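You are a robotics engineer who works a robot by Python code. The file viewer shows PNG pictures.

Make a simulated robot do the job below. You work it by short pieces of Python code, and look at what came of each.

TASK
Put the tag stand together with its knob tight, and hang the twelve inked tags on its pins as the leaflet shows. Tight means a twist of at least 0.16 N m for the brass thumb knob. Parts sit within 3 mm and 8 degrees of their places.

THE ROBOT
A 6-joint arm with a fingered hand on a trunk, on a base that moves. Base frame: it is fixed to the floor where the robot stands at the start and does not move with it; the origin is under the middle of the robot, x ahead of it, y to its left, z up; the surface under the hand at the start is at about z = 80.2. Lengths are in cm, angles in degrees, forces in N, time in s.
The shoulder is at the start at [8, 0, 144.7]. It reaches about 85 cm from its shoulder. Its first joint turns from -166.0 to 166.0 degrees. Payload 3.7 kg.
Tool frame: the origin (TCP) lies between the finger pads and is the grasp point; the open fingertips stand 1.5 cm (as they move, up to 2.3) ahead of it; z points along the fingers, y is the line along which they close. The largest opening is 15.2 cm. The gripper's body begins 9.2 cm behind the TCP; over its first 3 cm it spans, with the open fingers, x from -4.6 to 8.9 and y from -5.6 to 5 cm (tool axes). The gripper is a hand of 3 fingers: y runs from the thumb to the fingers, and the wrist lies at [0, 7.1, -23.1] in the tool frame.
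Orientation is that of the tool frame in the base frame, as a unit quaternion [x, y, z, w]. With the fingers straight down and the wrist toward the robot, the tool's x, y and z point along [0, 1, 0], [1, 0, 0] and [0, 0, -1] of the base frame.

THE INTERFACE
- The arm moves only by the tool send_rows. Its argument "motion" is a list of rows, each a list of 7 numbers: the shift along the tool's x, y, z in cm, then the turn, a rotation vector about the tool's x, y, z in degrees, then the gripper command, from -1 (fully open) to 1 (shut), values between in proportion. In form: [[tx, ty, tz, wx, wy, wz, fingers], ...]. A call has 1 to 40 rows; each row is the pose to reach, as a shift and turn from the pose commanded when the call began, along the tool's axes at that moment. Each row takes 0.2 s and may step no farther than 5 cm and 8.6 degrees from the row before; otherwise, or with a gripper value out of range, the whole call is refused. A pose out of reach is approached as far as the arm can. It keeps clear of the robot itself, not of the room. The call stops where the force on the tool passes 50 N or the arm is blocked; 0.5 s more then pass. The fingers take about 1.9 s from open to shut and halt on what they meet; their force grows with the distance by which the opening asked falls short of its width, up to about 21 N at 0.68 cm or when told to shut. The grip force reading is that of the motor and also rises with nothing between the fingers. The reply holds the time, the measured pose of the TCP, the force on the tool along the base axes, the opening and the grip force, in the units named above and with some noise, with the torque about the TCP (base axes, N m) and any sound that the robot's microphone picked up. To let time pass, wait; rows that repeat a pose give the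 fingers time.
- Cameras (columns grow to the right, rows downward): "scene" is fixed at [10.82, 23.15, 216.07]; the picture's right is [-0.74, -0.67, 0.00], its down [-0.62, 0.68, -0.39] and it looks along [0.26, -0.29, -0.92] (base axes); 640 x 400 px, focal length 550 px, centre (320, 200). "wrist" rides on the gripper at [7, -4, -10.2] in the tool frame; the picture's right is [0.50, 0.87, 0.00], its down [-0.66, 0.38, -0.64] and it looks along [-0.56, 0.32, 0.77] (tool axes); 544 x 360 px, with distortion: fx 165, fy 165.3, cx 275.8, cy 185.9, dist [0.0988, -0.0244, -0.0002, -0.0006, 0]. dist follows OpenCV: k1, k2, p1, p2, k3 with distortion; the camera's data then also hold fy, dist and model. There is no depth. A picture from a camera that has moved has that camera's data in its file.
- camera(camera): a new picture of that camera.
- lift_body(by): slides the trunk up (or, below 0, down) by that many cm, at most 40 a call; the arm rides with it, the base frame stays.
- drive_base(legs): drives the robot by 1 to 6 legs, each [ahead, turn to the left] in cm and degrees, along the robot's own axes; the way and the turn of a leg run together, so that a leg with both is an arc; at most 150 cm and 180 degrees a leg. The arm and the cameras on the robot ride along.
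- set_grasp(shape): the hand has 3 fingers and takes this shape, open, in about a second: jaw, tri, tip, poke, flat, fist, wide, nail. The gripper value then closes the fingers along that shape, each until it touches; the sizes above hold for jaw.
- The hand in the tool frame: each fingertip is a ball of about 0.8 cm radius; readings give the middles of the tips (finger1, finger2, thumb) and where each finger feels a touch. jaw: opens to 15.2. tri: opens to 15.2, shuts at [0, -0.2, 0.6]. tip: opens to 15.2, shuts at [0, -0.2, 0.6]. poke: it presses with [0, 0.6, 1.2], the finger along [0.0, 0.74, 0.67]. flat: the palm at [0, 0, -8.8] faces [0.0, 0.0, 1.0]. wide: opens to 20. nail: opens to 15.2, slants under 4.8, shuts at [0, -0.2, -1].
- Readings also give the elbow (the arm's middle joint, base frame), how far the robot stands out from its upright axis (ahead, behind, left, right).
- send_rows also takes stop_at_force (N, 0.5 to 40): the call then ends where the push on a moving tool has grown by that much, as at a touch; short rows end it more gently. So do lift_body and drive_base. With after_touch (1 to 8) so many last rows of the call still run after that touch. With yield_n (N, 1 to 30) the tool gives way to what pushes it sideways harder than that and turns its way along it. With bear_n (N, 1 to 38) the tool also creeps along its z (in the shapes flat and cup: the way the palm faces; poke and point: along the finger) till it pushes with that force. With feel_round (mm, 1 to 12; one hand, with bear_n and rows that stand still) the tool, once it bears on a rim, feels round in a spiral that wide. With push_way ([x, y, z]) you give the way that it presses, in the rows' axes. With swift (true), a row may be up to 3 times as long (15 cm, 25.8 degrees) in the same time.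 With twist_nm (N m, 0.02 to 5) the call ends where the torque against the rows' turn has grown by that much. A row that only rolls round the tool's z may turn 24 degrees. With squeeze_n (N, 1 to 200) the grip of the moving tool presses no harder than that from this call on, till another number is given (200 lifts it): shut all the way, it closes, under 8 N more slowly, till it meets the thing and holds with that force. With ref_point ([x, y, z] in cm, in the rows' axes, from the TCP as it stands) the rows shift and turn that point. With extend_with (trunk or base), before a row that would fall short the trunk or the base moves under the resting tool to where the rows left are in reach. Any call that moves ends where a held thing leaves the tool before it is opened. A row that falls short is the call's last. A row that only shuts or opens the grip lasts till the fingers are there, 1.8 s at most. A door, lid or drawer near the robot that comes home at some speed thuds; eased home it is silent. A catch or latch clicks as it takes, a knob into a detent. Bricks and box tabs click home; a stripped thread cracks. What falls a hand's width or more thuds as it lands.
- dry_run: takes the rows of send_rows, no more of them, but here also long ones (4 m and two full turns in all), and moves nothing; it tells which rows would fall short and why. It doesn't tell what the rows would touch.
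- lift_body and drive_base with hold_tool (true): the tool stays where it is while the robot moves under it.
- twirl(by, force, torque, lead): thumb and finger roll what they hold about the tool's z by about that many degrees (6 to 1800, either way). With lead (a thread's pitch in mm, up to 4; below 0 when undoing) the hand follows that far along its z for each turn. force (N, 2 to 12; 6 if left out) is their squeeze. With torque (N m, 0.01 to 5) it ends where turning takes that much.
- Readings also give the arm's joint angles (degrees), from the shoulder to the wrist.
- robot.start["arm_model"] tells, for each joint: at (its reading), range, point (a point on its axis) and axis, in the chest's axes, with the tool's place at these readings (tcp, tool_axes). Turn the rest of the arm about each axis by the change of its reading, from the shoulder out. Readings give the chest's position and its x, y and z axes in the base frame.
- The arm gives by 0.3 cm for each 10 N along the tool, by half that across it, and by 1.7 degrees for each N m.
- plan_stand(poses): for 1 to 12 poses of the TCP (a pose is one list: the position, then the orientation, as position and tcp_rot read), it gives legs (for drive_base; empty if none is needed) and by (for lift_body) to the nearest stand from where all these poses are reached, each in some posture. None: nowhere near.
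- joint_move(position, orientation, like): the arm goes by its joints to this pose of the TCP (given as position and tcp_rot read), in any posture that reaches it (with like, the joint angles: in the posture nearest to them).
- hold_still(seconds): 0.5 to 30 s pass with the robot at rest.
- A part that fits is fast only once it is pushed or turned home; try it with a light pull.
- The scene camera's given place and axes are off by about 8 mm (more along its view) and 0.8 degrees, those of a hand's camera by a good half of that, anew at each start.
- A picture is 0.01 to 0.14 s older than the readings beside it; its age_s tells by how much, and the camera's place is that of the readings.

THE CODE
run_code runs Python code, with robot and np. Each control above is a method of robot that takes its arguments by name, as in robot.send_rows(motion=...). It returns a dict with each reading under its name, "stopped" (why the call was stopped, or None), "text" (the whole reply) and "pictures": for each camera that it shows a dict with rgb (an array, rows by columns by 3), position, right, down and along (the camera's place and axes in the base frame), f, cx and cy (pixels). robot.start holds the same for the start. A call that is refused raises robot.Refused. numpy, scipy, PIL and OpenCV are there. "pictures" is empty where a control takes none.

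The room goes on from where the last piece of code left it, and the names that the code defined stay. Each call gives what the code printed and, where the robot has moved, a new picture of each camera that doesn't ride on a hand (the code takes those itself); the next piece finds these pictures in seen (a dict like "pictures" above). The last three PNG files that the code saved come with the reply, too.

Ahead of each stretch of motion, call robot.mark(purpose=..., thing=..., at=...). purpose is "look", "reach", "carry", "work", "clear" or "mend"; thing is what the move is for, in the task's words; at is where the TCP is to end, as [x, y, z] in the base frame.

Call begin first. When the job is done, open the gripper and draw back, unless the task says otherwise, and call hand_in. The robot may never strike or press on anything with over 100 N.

Request:
begin()

```text
The code runs in /workdir/runs/start0.
time_s: 0.0
position: [52.31, -11.24, 92.29]
tcp_rot: [0.707, 0.707, 0.0, 0.0]
contact_force: [0.2, -0.3, 0.3]
moment: [0.04, -0.01, 0.01]
opening: 15.18
grasp_force: 0.1
shape: jaw
fingertips: [[7.31, 4.19, 0.6], [-7.28, 4.24, 0.54], [0.03, -8.33, 0.6]]
joint angles: [12.2, 49.3, 0.0, 26.8, -8.6, -115.2, -13.1]
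elbow: [35.5, -6.04, 125.19]
trunk travel left (down, up): [-80.7, 3.3]
robot x, y, heading: [-0.14, 0.09, -0.2]
stands out: [65.1, 26.8, 30.4, 30.4]
chest position: [0.0, -0.07, 144.64]
chest axes: [[1.0, 0.0, 0.0], [0.0, 1.0, 0.0], [0.0, 0.0, 1.0]]
at 0 s; pictures: scene
```

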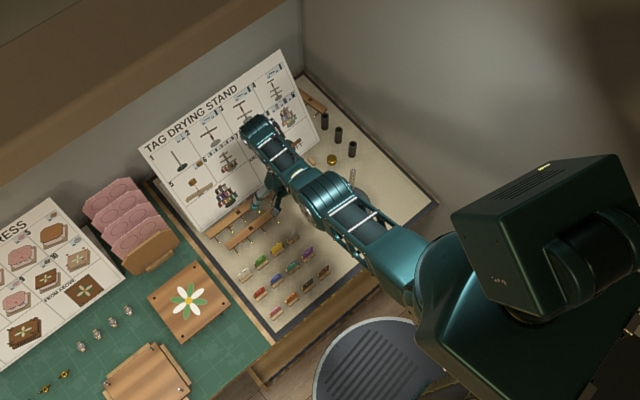

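```python
import numpy as np, cv2
from PIL import Image
print(robot.start.keys())
for k,v in robot.start.items():
    if k not in('pictures','text'): print(k, v)
w=robot.camera(camera='wrist')
p=w['pictures']['wrist']
print({k:v for k,v in p.items() if k!='rgb'})
Image.fromarray(p['rgb']).resize((1632,1080),Image.LANCZOS).save('w0.png')
s=robot.start['pictures']['scene']
print({k:v for k,v in s.items() if k!='rgb'})
Image.fromarray(s['rgb'][30:350,120:460]).resize((1360,1280),Image.LANCZOS).save('s0.png')
import os; print(os.listdir('.'))
```

```text
dict_keys(['stopped', 'text', 'time_s', 'position', 'tcp_rot', 'contact_force', 'moment', 'opening', 'grasp_force', 'shape', 'fingertips', 'joint angles', 'elbow', 'trunk travel left (down, up)', 'robot x, y, heading', 'stands out', 'chest position', 'chest axes', 'pictures', 'arm_model'])
stopped None
time_s 0.0
position [52.31, -11.24, 92.29]
tcp_rot [0.707, 0.707, 0.0, 0.0]
contact_force [0.2, -0.3, 0.3]
moment [0.04, -0.01, 0.01]
opening 15.18
grasp_force 0.1
shape jaw
fingertips [[7.31, 4.19, 0.6], [-7.28, 4.24, 0.54], [0.03, -8.33, 0.6]]
joint angles [12.2, 49.3, 0.0, 26.8, -8.6, -115.2, -13.1]
elbow [35.5, -6.04, 125.19]
trunk travel left (down, up) [-80.7, 3.3]
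robot x, y, heading [-0.14, 0.09, -0.2]
stands out [65.1, 26.8, 30.4, 30.4]
chest position [0.0, -0.07, 144.64]
chest axes [[1.0, 0.0, 0.0], [0.0, 1.0, 0.0], [0.0, 0.0, 1.0]]
arm_model {'at': [12.2, 49.25, 0.0, 26.81, -8.63, -115.17, -13.1], 'range': [[-164.0, 164.0], [-66.0, 124.0], [0.0, 0.0], [2.0, 147.0], [-164.0, 164.0], [-115.0, 55.0], [-172.0, 172.0]], 'point': [[7.99, 0.01, 9.83], [7.99, 0.01, 0.01], [15.58, -1.63, -6.68], [35.5, -5.94, -19.61], [42.62, -7.48, -25.03], [59.51, -11.13, -29.32], [55.01, -11.13, -34.68]], 'axis': [[0.0, 0.0, -1.0], [-0.2113, -0.9774, 0.0], [0.0, 0.0, 0.0], [-0.2113, -0.9774, 0.0], [0.9486, -0.2051, -0.2409], [-0.1736, -0.974, 0.1457], [-0.6428, 0.0, -0.7661]], 'slides': [False, False, False, False, False, False, False], 'tcp': [52.44, -11.13, -52.38], 'tool_axes': [[-0.0001, 1.0, 0.0], [1.0, 0.0001, 0.0], [0.0, 0.0, -1.0]]}
{'position': array([ 48.44,  -4.25, 102.41]), 'right': array([ 0.8663,  0.4996, -0.    ]), 'down': array([ 0.3818, -0.662 ,  0.645 ]), 'along': array([ 0.3222, -0.5586, -0.7643]), 'f': 165.0, 'cx': 275.8, 'cy': 185.9, 'fy': 165.3, 'dist': array([ 0.0988, -0.0244, -0.0002, -0.0006,  0.    ]), 'model': 'radial', 'age_s': 0.039}
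{'position': array([ 10.82,  23.15, 216.07]), 'right': array([-0.7418, -0.6706,  0.    ]), 'down': array([-0.6174,  0.6829, -0.3905]), 'along': array([ 0.2619, -0.2896, -0.9206]), 'f': 549.5, 'cx': 320.0, 'cy': 200.0, 'age_s': 0.085}
['now.json', '.link', 's0.png', '.new', '.mark', '.shown', 'printed.txt', 'w0.png', 'pics']
at 0 s; pictures: w0.png, s0.png
```

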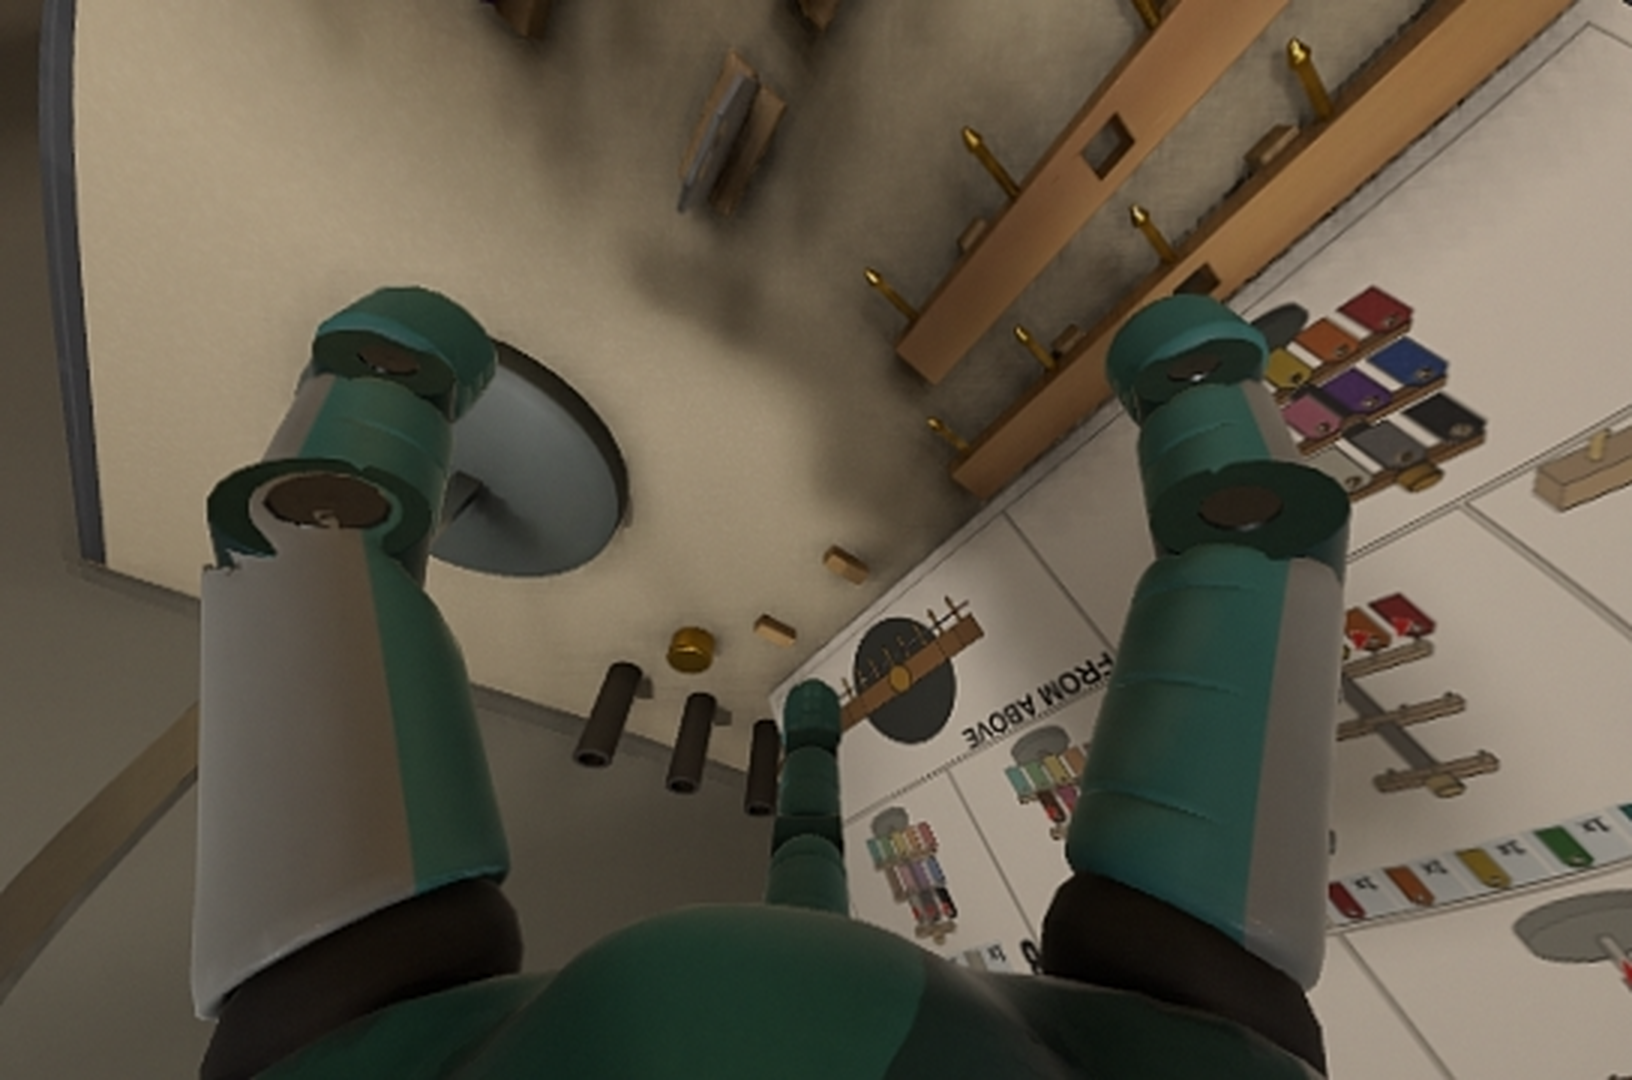

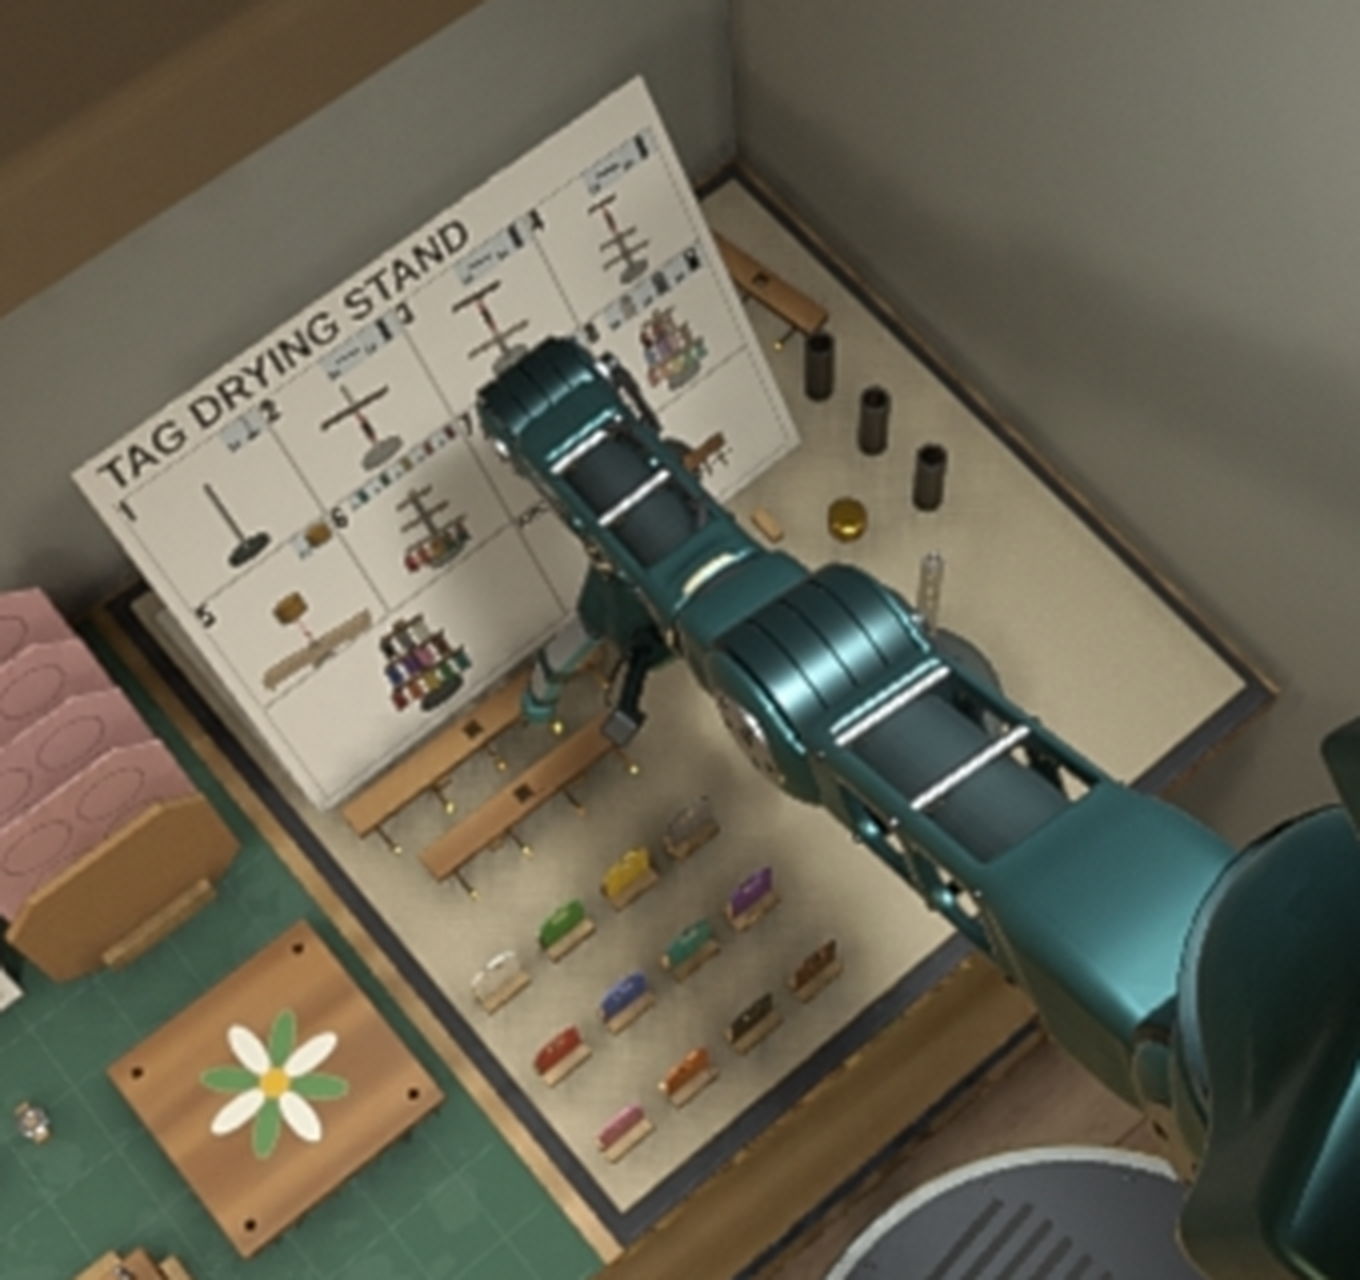

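```python
from scipy.spatial.transform import Rotation as Rot
import pickle, copy
def avg(cam,n=6):
    ps=[robot.camera(camera=cam)['pictures'][cam] for i in range(n)]
    p=dict(ps[0]); p['rgb']=np.mean([q['rgb'].astype(np.float32) for q in ps],0)
    for k in('position','right','down','along'): p[k]=np.mean([q[k] for q in ps],0)
    return p
def KD(p):
    K=np.array([[p['f'],0,p['cx']],[0,p.get('fy',p['f']),p['cy']],[0,0,1.]])
    return K,np.array(p.get('dist',np.zeros(5)),float)
def RC(p): return np.stack([p['right'],p['down'],p['along']],1)
def proj(p,P):
    P=np.asarray(P,float); sh=P.shape[:-1]
    c=(P.reshape(-1,3)-p['position'])@RC(p)
    K,D=KD(p); z=np.maximum(c[:,2],1e-3)
    x=c[:,0]/z;y=c[:,1]/z;r2=x*x+y*y
    bad=(r2>4.0)|(c[:,2]<=0) if D[0]!=0 else (c[:,2]<=0)
    f=1+D[0]*r2+D[1]*r2*r2
    xd=x*f+2*D[2]*x*y+D[3]*(r2+2*x*x); yd=y*f+D[2]*(r2+2*y*y)+2*D[3]*x*y
    o=np.stack([K[0,0]*xd+K[0,2],K[1,1]*yd+K[1,2]],1); o[bad]=-1e4
    return o.reshape(sh+(2,))
def ray(p,uv):
    K,D=KD(p); uv=np.asarray(uv,float)
    xd=(uv[0]-K[0,2])/K[0,0]; yd=(uv[1]-K[1,2])/K[1,1]; x,y=xd,yd
    for i in range(60):
        r2=x*x+y*y; f=1+D[0]*r2+D[1]*r2*r2
        x=(xd-2*D[2]*x*y-D[3]*(r2+2*x*x))/f; y=(yd-D[2]*(r2+2*y*y)-2*D[3]*x*y)/f
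    d=RC(p)@np.array([x,y,1.]); return d/np.linalg.norm(d)
def onz(p,uv,z):
    d=ray(p,uv); return p['position']+d*(z-p['position'][2])/d[2]
def onplane(p,uv,P0,n):
    d=ray(p,uv); n=np.asarray(n,float); return p['position']+d*((np.asarray(P0)-p['position'])@n)/(d@n)
def tri(obs):
    A=np.zeros((3,3));b=np.zeros(3)
    for p,uv in obs:
        d=ray(p,uv);M=np.eye(3)-np.outer(d,d);A+=M;b+=M@p['position']
    X=np.linalg.solve(A,b); return X,[np.round(proj(p,X)-uv,1) for p,uv in obs]
def u8(a,g=1.0): return np.clip(255*(np.clip(a,0,255)/255.)**g,0,255).astype(np.uint8)
def crop(p,x0,y0,x1,y1,s,name,g=1.0,pts=None,grid=0):
    im=p['rgb'].astype(np.float32)
    xs=x0+(np.arange(int((x1-x0)*s)))/s; ys=y0+np.arange(int((y1-y0)*s))/s
    X,Y=np.meshgrid(xs,ys)
    o=u8(cv2.remap(im,X.astype(np.float32),Y.astype(np.float32),cv2.INTER_CUBIC),g).copy()
    if grid:
        for x in range(int(np.ceil(x0/grid))*grid,int(x1),grid):
            cv2.line(o,(int((x-x0)*s),0),(int((x-x0)*s),10),(0,255,255),1); cv2.putText(o,str(x),(int((x-x0)*s)+2,22),0,0.45,(0,255,255),1)
        for y in range(int(np.ceil(y0/grid))*grid,int(y1),grid):
            cv2.line(o,(0,int((y-y0)*s)),(10,int((y-y0)*s)),(0,255,255),1); cv2.putText(o,str(y),(12,int((y-y0)*s)+4),0,0.45,(0,255,255),1)
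    if pts is not None:
        for q in proj(p,np.array(pts)).reshape(-1,2):
            cv2.circle(o,(int(round((q[0]-x0)*s)),int(round((q[1]-y0)*s))),2,(255,0,255),-1)
    if name: Image.fromarray(o).save(name)
    return o
def ortho(p,O,U,V,w,h,s,name=None,g=1.0):
    # pixel (i,j) -> O+U*i/s+V*j/s
    I,J=np.meshgrid(np.arange(int(w*s))/s,np.arange(int(h*s))/s)
    P=np.asarray(O,float)+I[...,None]*np.asarray(U,float)+J[...,None]*np.asarray(V,float)
    q=proj(p,P).astype(np.float32)
    o=u8(cv2.remap(p['rgb'].astype(np.float32),q[...,0],q[...,1],cv2.INTER_CUBIC),g).copy()
    if name: Image.fromarray(o).save(name)
    return o
def top(p,x0,x1,y0,y1,z,s,name=None,g=1.0,step=5):
    # up = +x, right = -y
    o=ortho(p,[x1,y1,z],[0,-1,0],[-1,0,0],y1-y0,x1-x0,s,None,g)
    ov=o.copy()
    for x in np.arange(np.ceil(x0/step)*step,x1,step):
        j=int(round((x1-x)*s)); cv2.line(ov,(0,j),(o.shape[1],j),(0,255,255),1); cv2.putText(o,'%g'%x,(2,j-2),0,0.45,(0,255,255),1)
    for y in np.arange(np.ceil(y0/step)*step,y1,step):
        i=int(round((y1-y)*s)); cv2.line(ov,(i,0),(i,o.shape[0]),(0,255,255),1); cv2.putText(o,'%g'%y,(i+2,12),0,0.45,(0,255,255),1)
    o=cv2.addWeighted(o,0.8,ov,0.2,0)
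    if name: Image.fromarray(o).save(name)
    return o
S0=avg('scene',12); W0=avg('wrist',8)
top(S0,20,85,-50,20,80.2,18,'t0.png')
top(W0,20,85,-50,20,80.2,18,'t1.png')
for uv in[(138,148),(280,49),(320,140),(201,231)]: print(onz(S0,uv,80.2))
crop(S0,130,40,330,240,7,'c.png',grid=20)
```

```text
[97.8511429   2.83602839 80.2       ]
[ 91.93792964 -48.4263061   80.2       ]
[ 61.7834059  -33.20696441  80.2       ]
[66.70481311  7.89303578 80.2       ]
at 0 s; pictures: t0.png, t1.png, c.png
```

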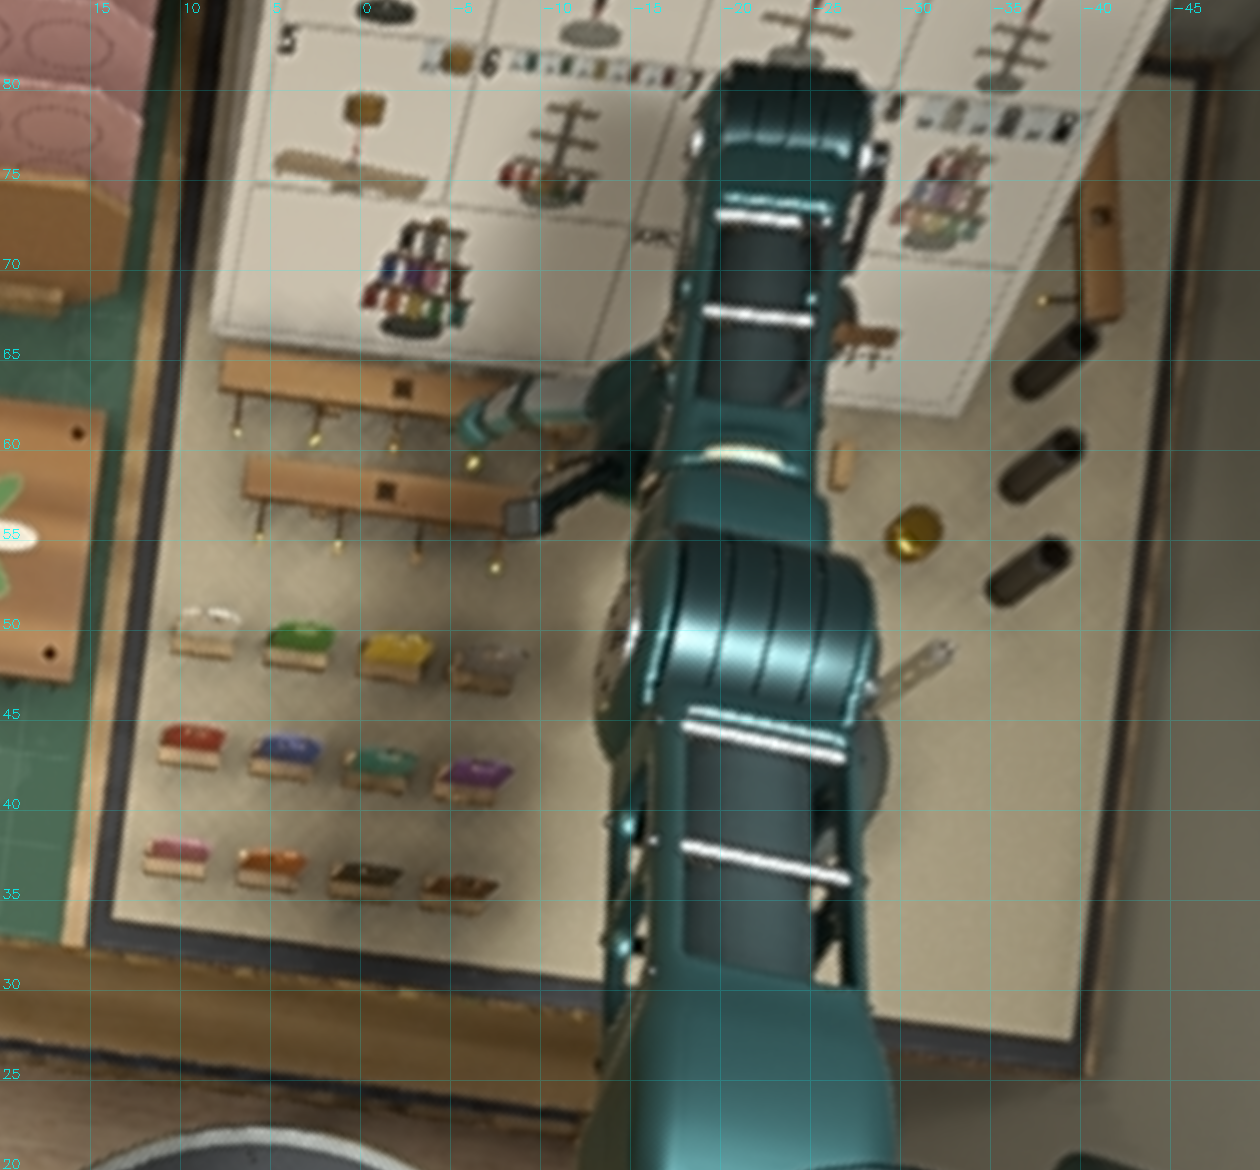

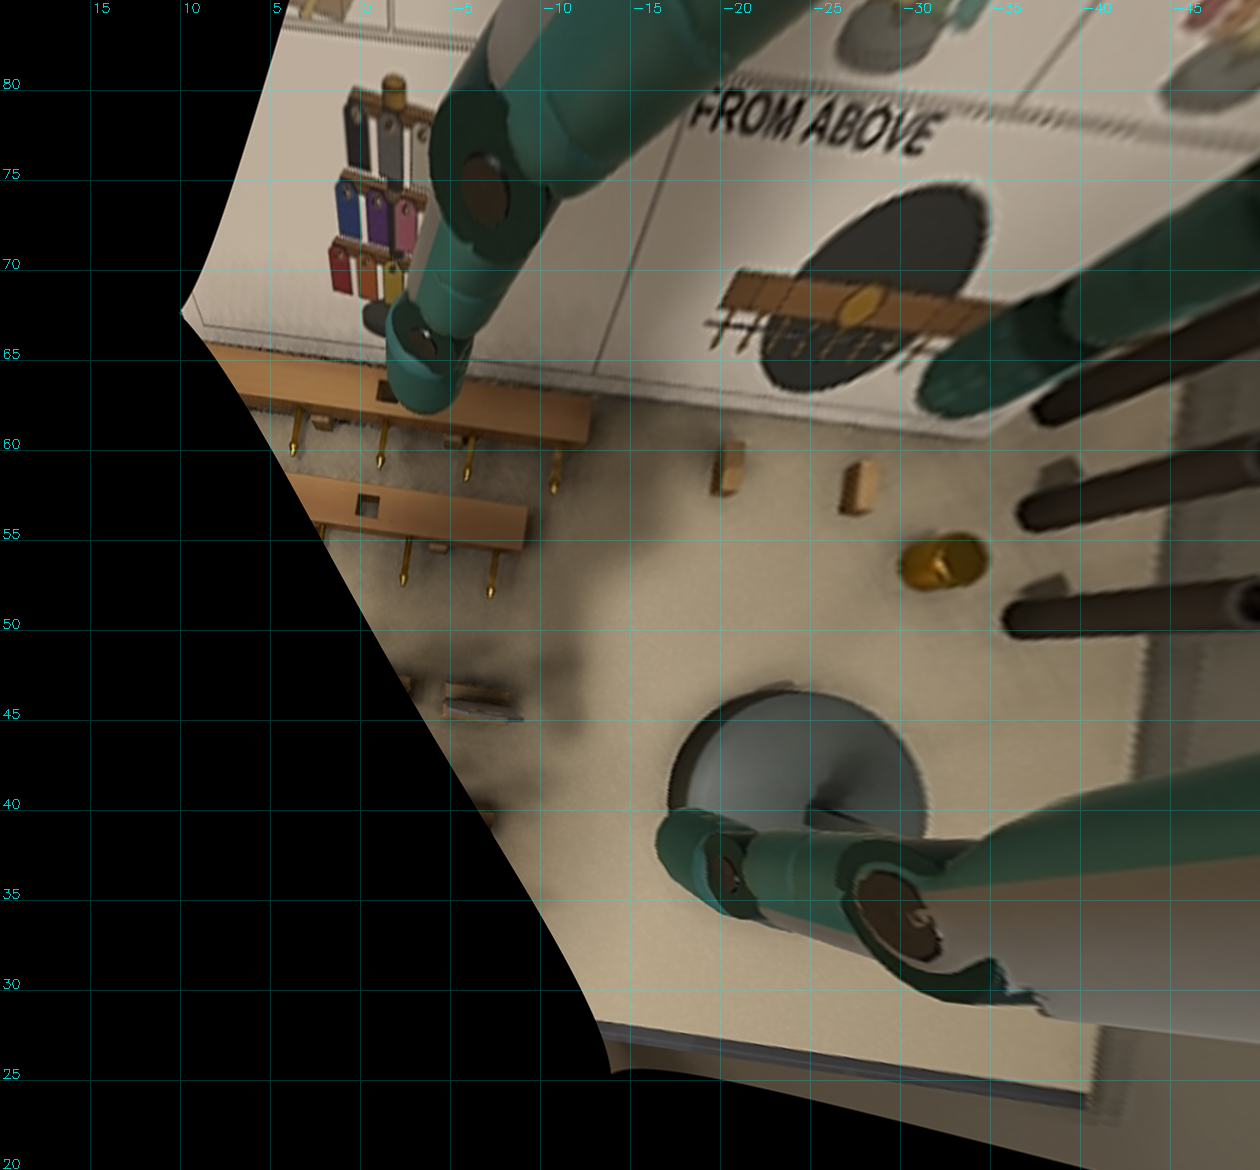

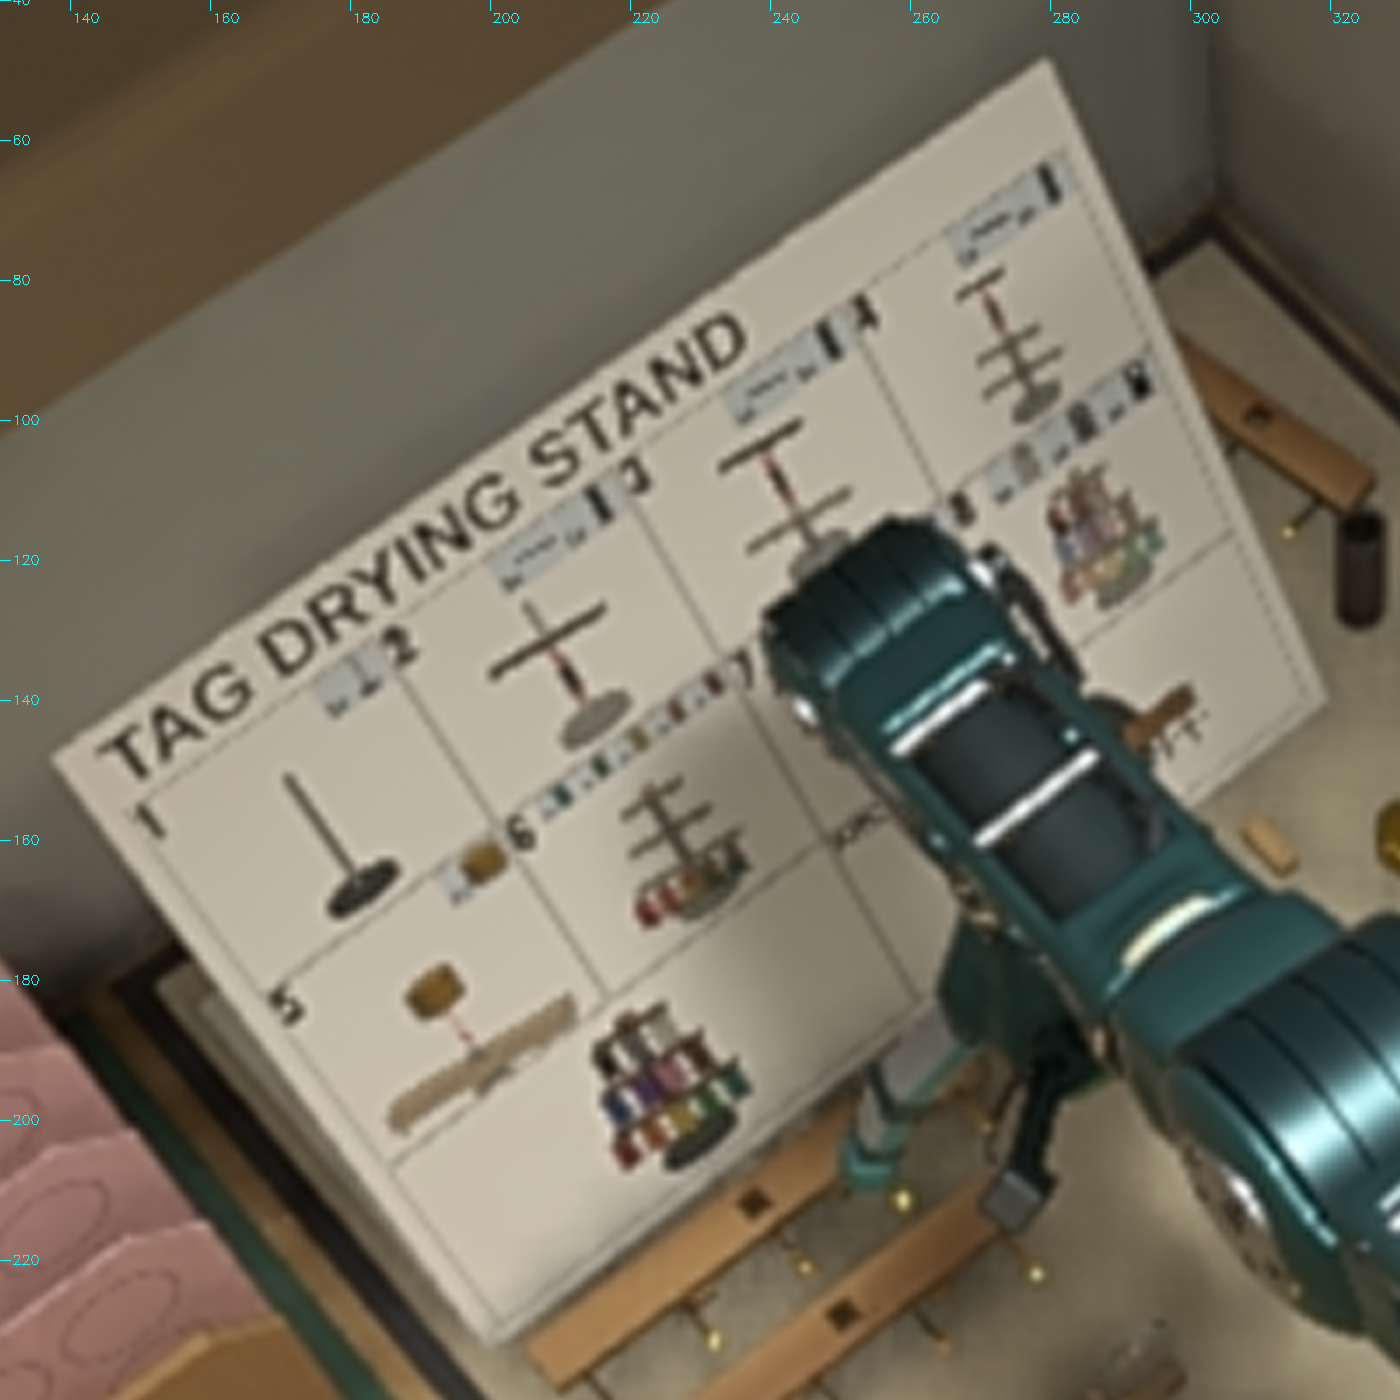

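```python
BL=onz(S0,(200.7,231.8),80.2); BR=onz(S0,(319.7,139.8),80.2)
U=(BR-BL)/np.linalg.norm(BR-BL)
TL=onplane(S0,(137.3,148.7),BL,U); TR=onplane(S0,(279.6,48),BR,U)
print(BL,BR,TL,TR,np.linalg.norm(BR-BL),np.linalg.norm(TL-BL),np.degrees(np.arctan2(U[0],-U[1])))
V=(BL-TL+BR-TR)/2; H=np.linalg.norm(V); V/=H
print(V,H)
ortho(S0,BL-V*H,U,V,42,H+1,35,'l0.png')
ortho(W0,BL-V*H-U*1,U,V,45,H+2,35,'l1.png',g=0.8)
crop(W0,150,0,544,230,4,'c.png',g=0.7,grid=20)
```

```text
[66.59998557  8.09819041 80.2       ] [ 61.88912323 -33.19789295  80.2       ] [85.57789322  5.93328025 99.32755454] [ 76.7040817  -34.88791352 106.18910468] 41.56391133218751 27.031669531477114 -6.507900015888627
[-0.59809622  0.06822799 -0.79851478] 28.25035943001813
at 0 s; pictures: l0.png, l1.png, c.png
```

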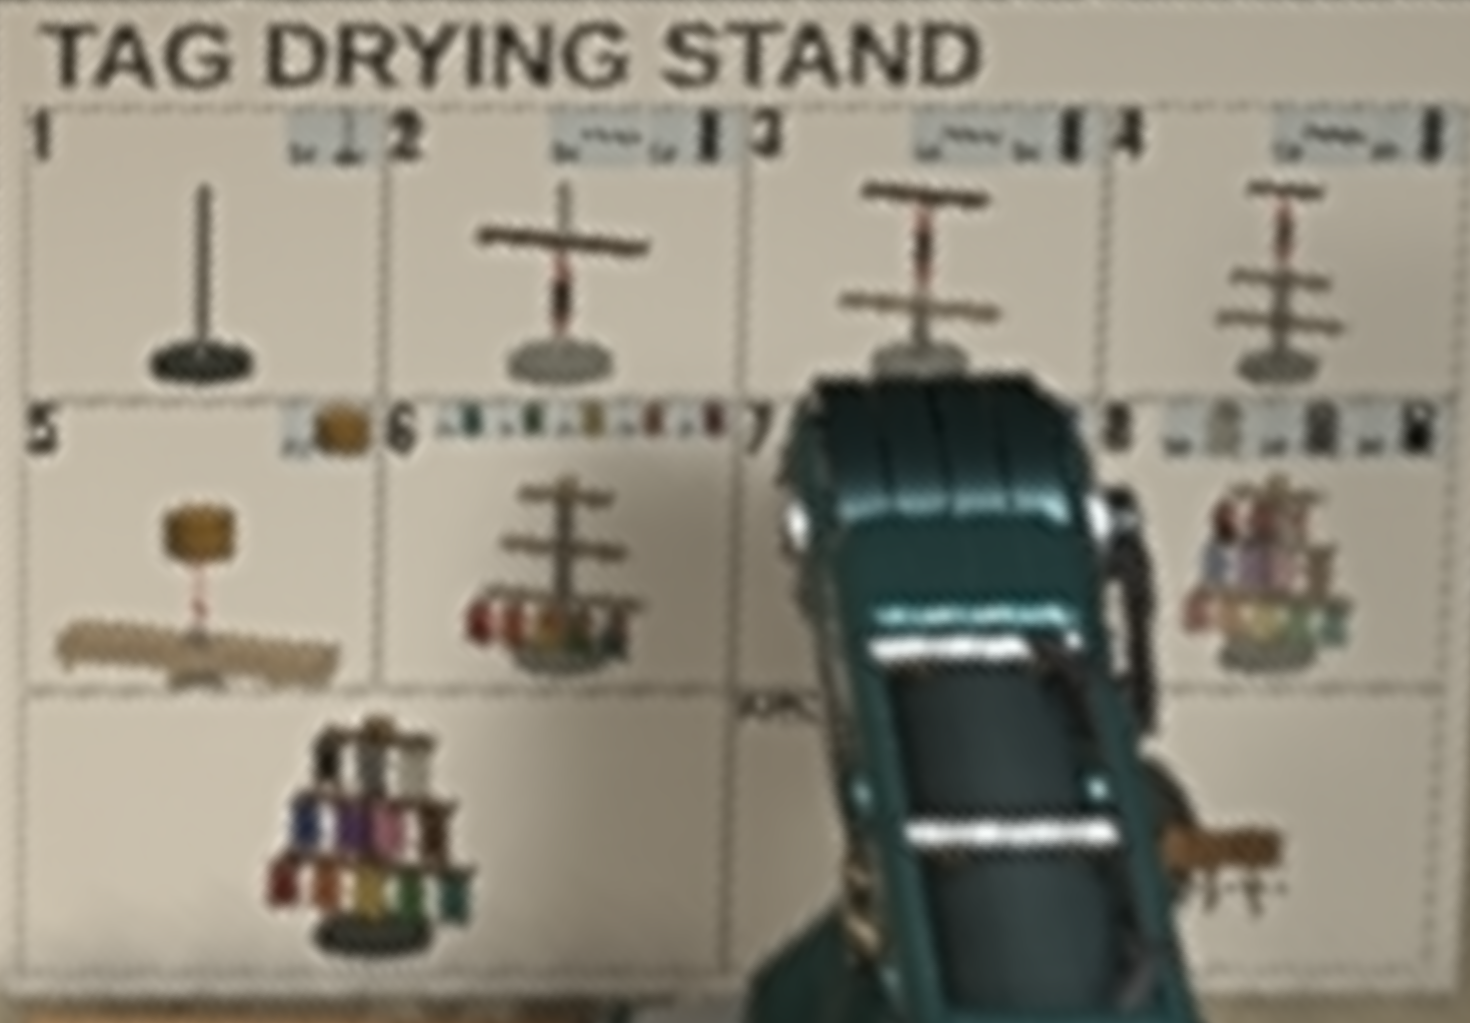

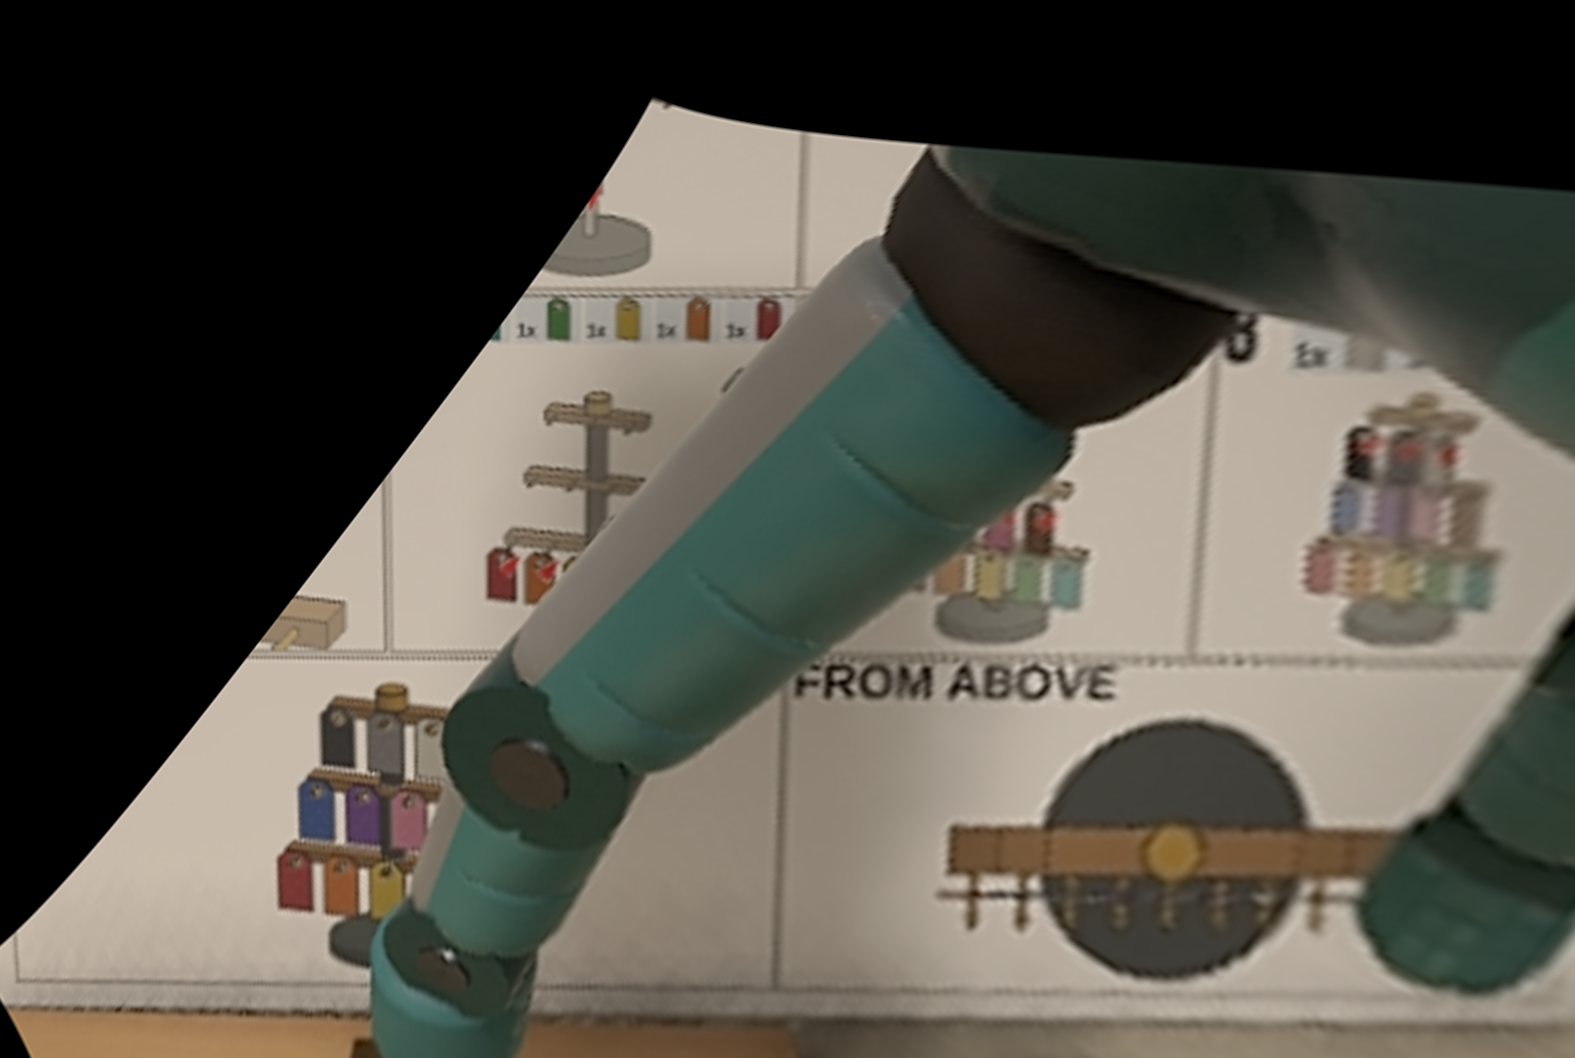

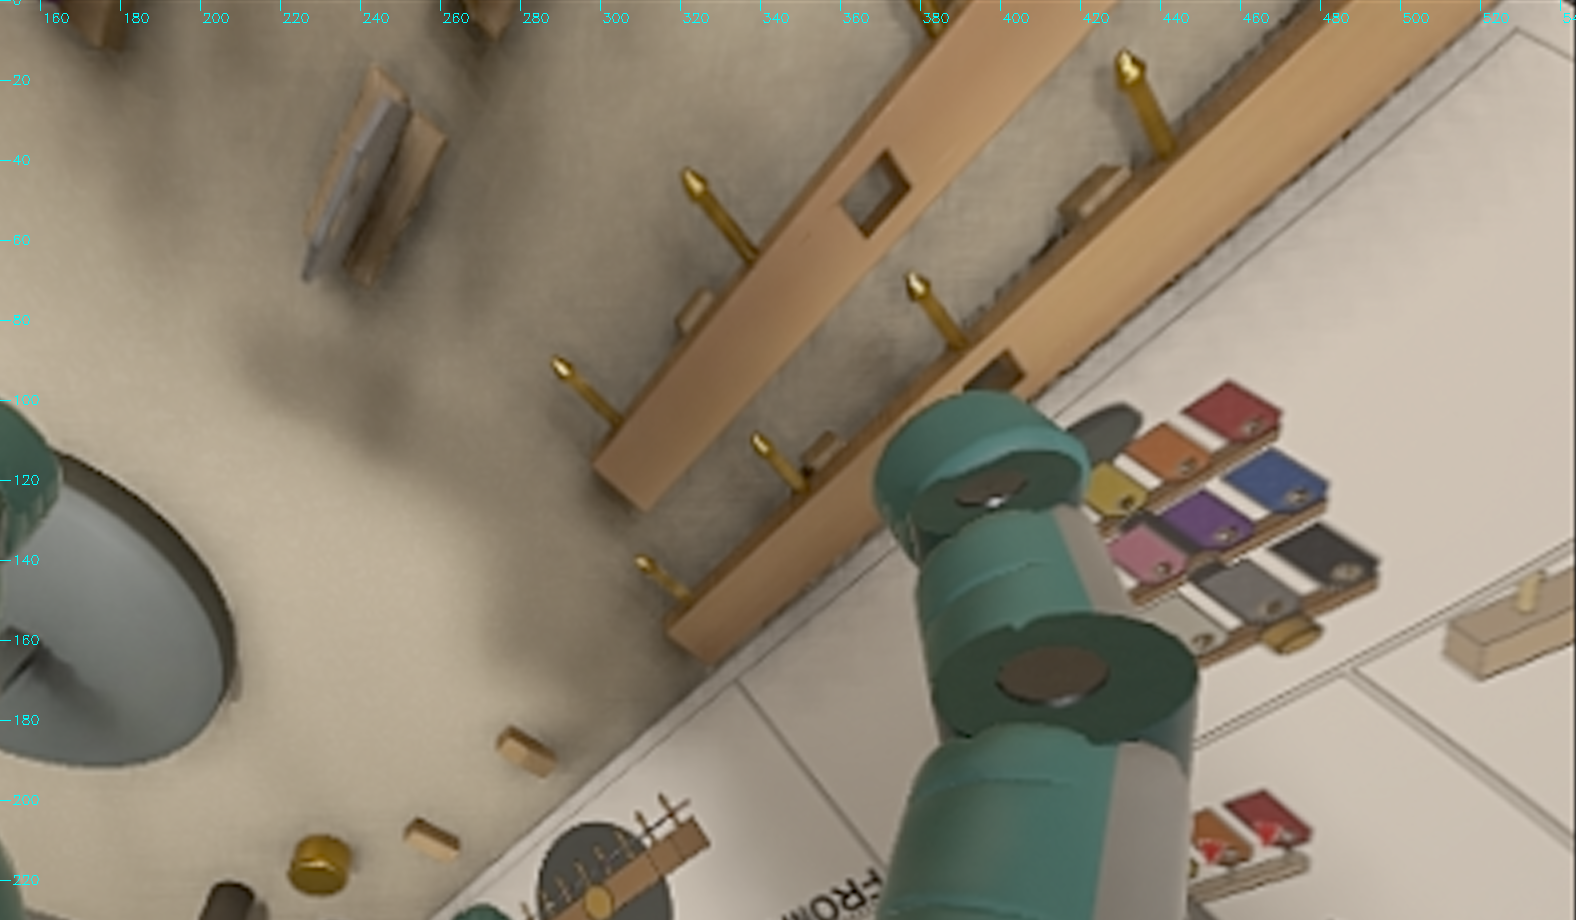

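```python
rs=[robot.camera(camera='wrist') for i in range(10)]
print(rs[0].keys()); print(rs[0]['text'])
for r in rs: print(r.get('position'),r.get('tcp_rot'),r['pictures']['wrist']['position'],r['pictures']['wrist']['along'],r.get('contact_force'))
AM=robot.start['arm_model']
JI=[0,1,3,4,5,6]
def fk(q,chest=np.array([0,0,144.64]),allp=False):
    R=np.eye(3);t=np.zeros(3);pts=[]
    for i in range(7):
        p=np.array(AM['point'][i]); pts.append(R@p+t+chest)
        if i==2: continue
        Ri=Rot.from_rotvec(np.radians(q[i]-AM['at'][i])*np.array(AM['axis'][i])/np.linalg.norm(AM['axis'][i])).as_matrix()
        t=R@(p-Ri@p)+t; R=R@Ri
    P=R@np.array(AM['tcp'])+t+chest; RR=R@np.array(AM['tool_axes']).T
    return (P,RR,np.array(pts)) if allp else (P,RR)
from scipy.optimize import least_squares
LO=np.array([AM['range'][i][0] for i in JI]);HI=np.array([AM['range'][i][1] for i in JI])
def ik(P,R,q0,chest=np.array([0,0,144.64])):
    q=np.array(q0,float)
    def f(x):
        q[JI]=x; p,r=fk(q,chest); return np.r_[p-P,20*Rot.from_matrix(r@R.T).as_rotvec()]
    s=least_squares(f,np.clip(q[JI],LO+.01,HI-.01),bounds=(LO,HI)); q[JI]=s.x
    return q.copy(),np.linalg.norm(s.fun)
print(fk(AM['at'],allp=True))
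print(fk([0,0,0,0,0,0,0],allp=True))
crop(S0,290,70,450,240,7,'c.png',grid=10)
crop(S0,195,190,345,335,8,'c2.png',grid=10)
crop(W0,100,100,340,300,6,'c3.png',g=0.7,grid=10)
```

```text
dict_keys(['stopped', 'text', 'taken', 'pictures'])
taken
None None [ 48.44  -4.25 102.41] [ 0.3222 -0.5586 -0.7643] None
None None [ 48.44  -4.25 102.41] [ 0.3222 -0.5586 -0.7643] None
None None [ 48.44  -4.25 102.41] [ 0.3222 -0.5586 -0.7643] None
None None [ 48.44  -4.25 102.41] [ 0.3222 -0.5586 -0.7643] None
None None [ 48.44  -4.25 102.41] [ 0.3222 -0.5586 -0.7643] None
None None [ 48.44  -4.25 102.41] [ 0.3222 -0.5586 -0.7643] None
None None [ 48.44  -4.25 102.41] [ 0.3222 -0.5586 -0.7643] None
None None [ 48.44  -4.25 102.41] [ 0.3222 -0.5586 -0.7643] None
None None [ 48.44  -4.25 102.41] [ 0.3222 -0.5586 -0.7643] None
None None [ 48.44  -4.25 102.41] [ 0.3222 -0.5586 -0.7643] None
(array([ 52.44, -11.13,  92.26]), array([[-1.e-04,  1.e+00,  0.e+00],
       [ 1.e+00,  1.e-04,  0.e+00],
       [ 0.e+00,  0.e+00, -1.e+00]]), array([[ 7.9900e+00,  1.0000e-02,  1.5447e+02],
       [ 7.9900e+00,  1.0000e-02,  1.4465e+02],
       [ 1.5580e+01, -1.6300e+00,  1.3796e+02],
       [ 3.5500e+01, -5.9400e+00,  1.2503e+02],
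       [ 4.2620e+01, -7.4800e+00,  1.1961e+02],
       [ 5.9510e+01, -1.1130e+01,  1.1532e+02],
       [ 5.5010e+01, -1.1130e+01,  1.0996e+02]]))
(array([1.74020303e+01, 8.07522667e-03, 6.21314607e+01]), array([[-1.37926521e-04,  7.65985717e-01,  6.42857580e-01],
       [ 9.99999993e-01,  1.49265851e-04,  3.66971022e-05],
       [-6.78472276e-05,  6.42857581e-01, -7.65985724e-01]]), array([[7.99000000e+00, 1.00000000e-02, 1.54470000e+02],
       [7.99000000e+00, 1.00000000e-02, 1.44650000e+02],
       [7.99067371e+00, 1.08310313e-02, 1.34400424e+02],
       [1.14992122e+01, 7.40621002e-03, 1.10520359e+02],
       [7.99375062e+00, 6.59300752e-03, 1.02144552e+02],
       [7.99320039e+00, 8.04009639e-03, 8.43400946e+01],
       [7.99203444e+00, 7.55230120e-03, 7.73415520e+01]]))
at 0 s; pictures: c.png, c2.png, c3.png
```

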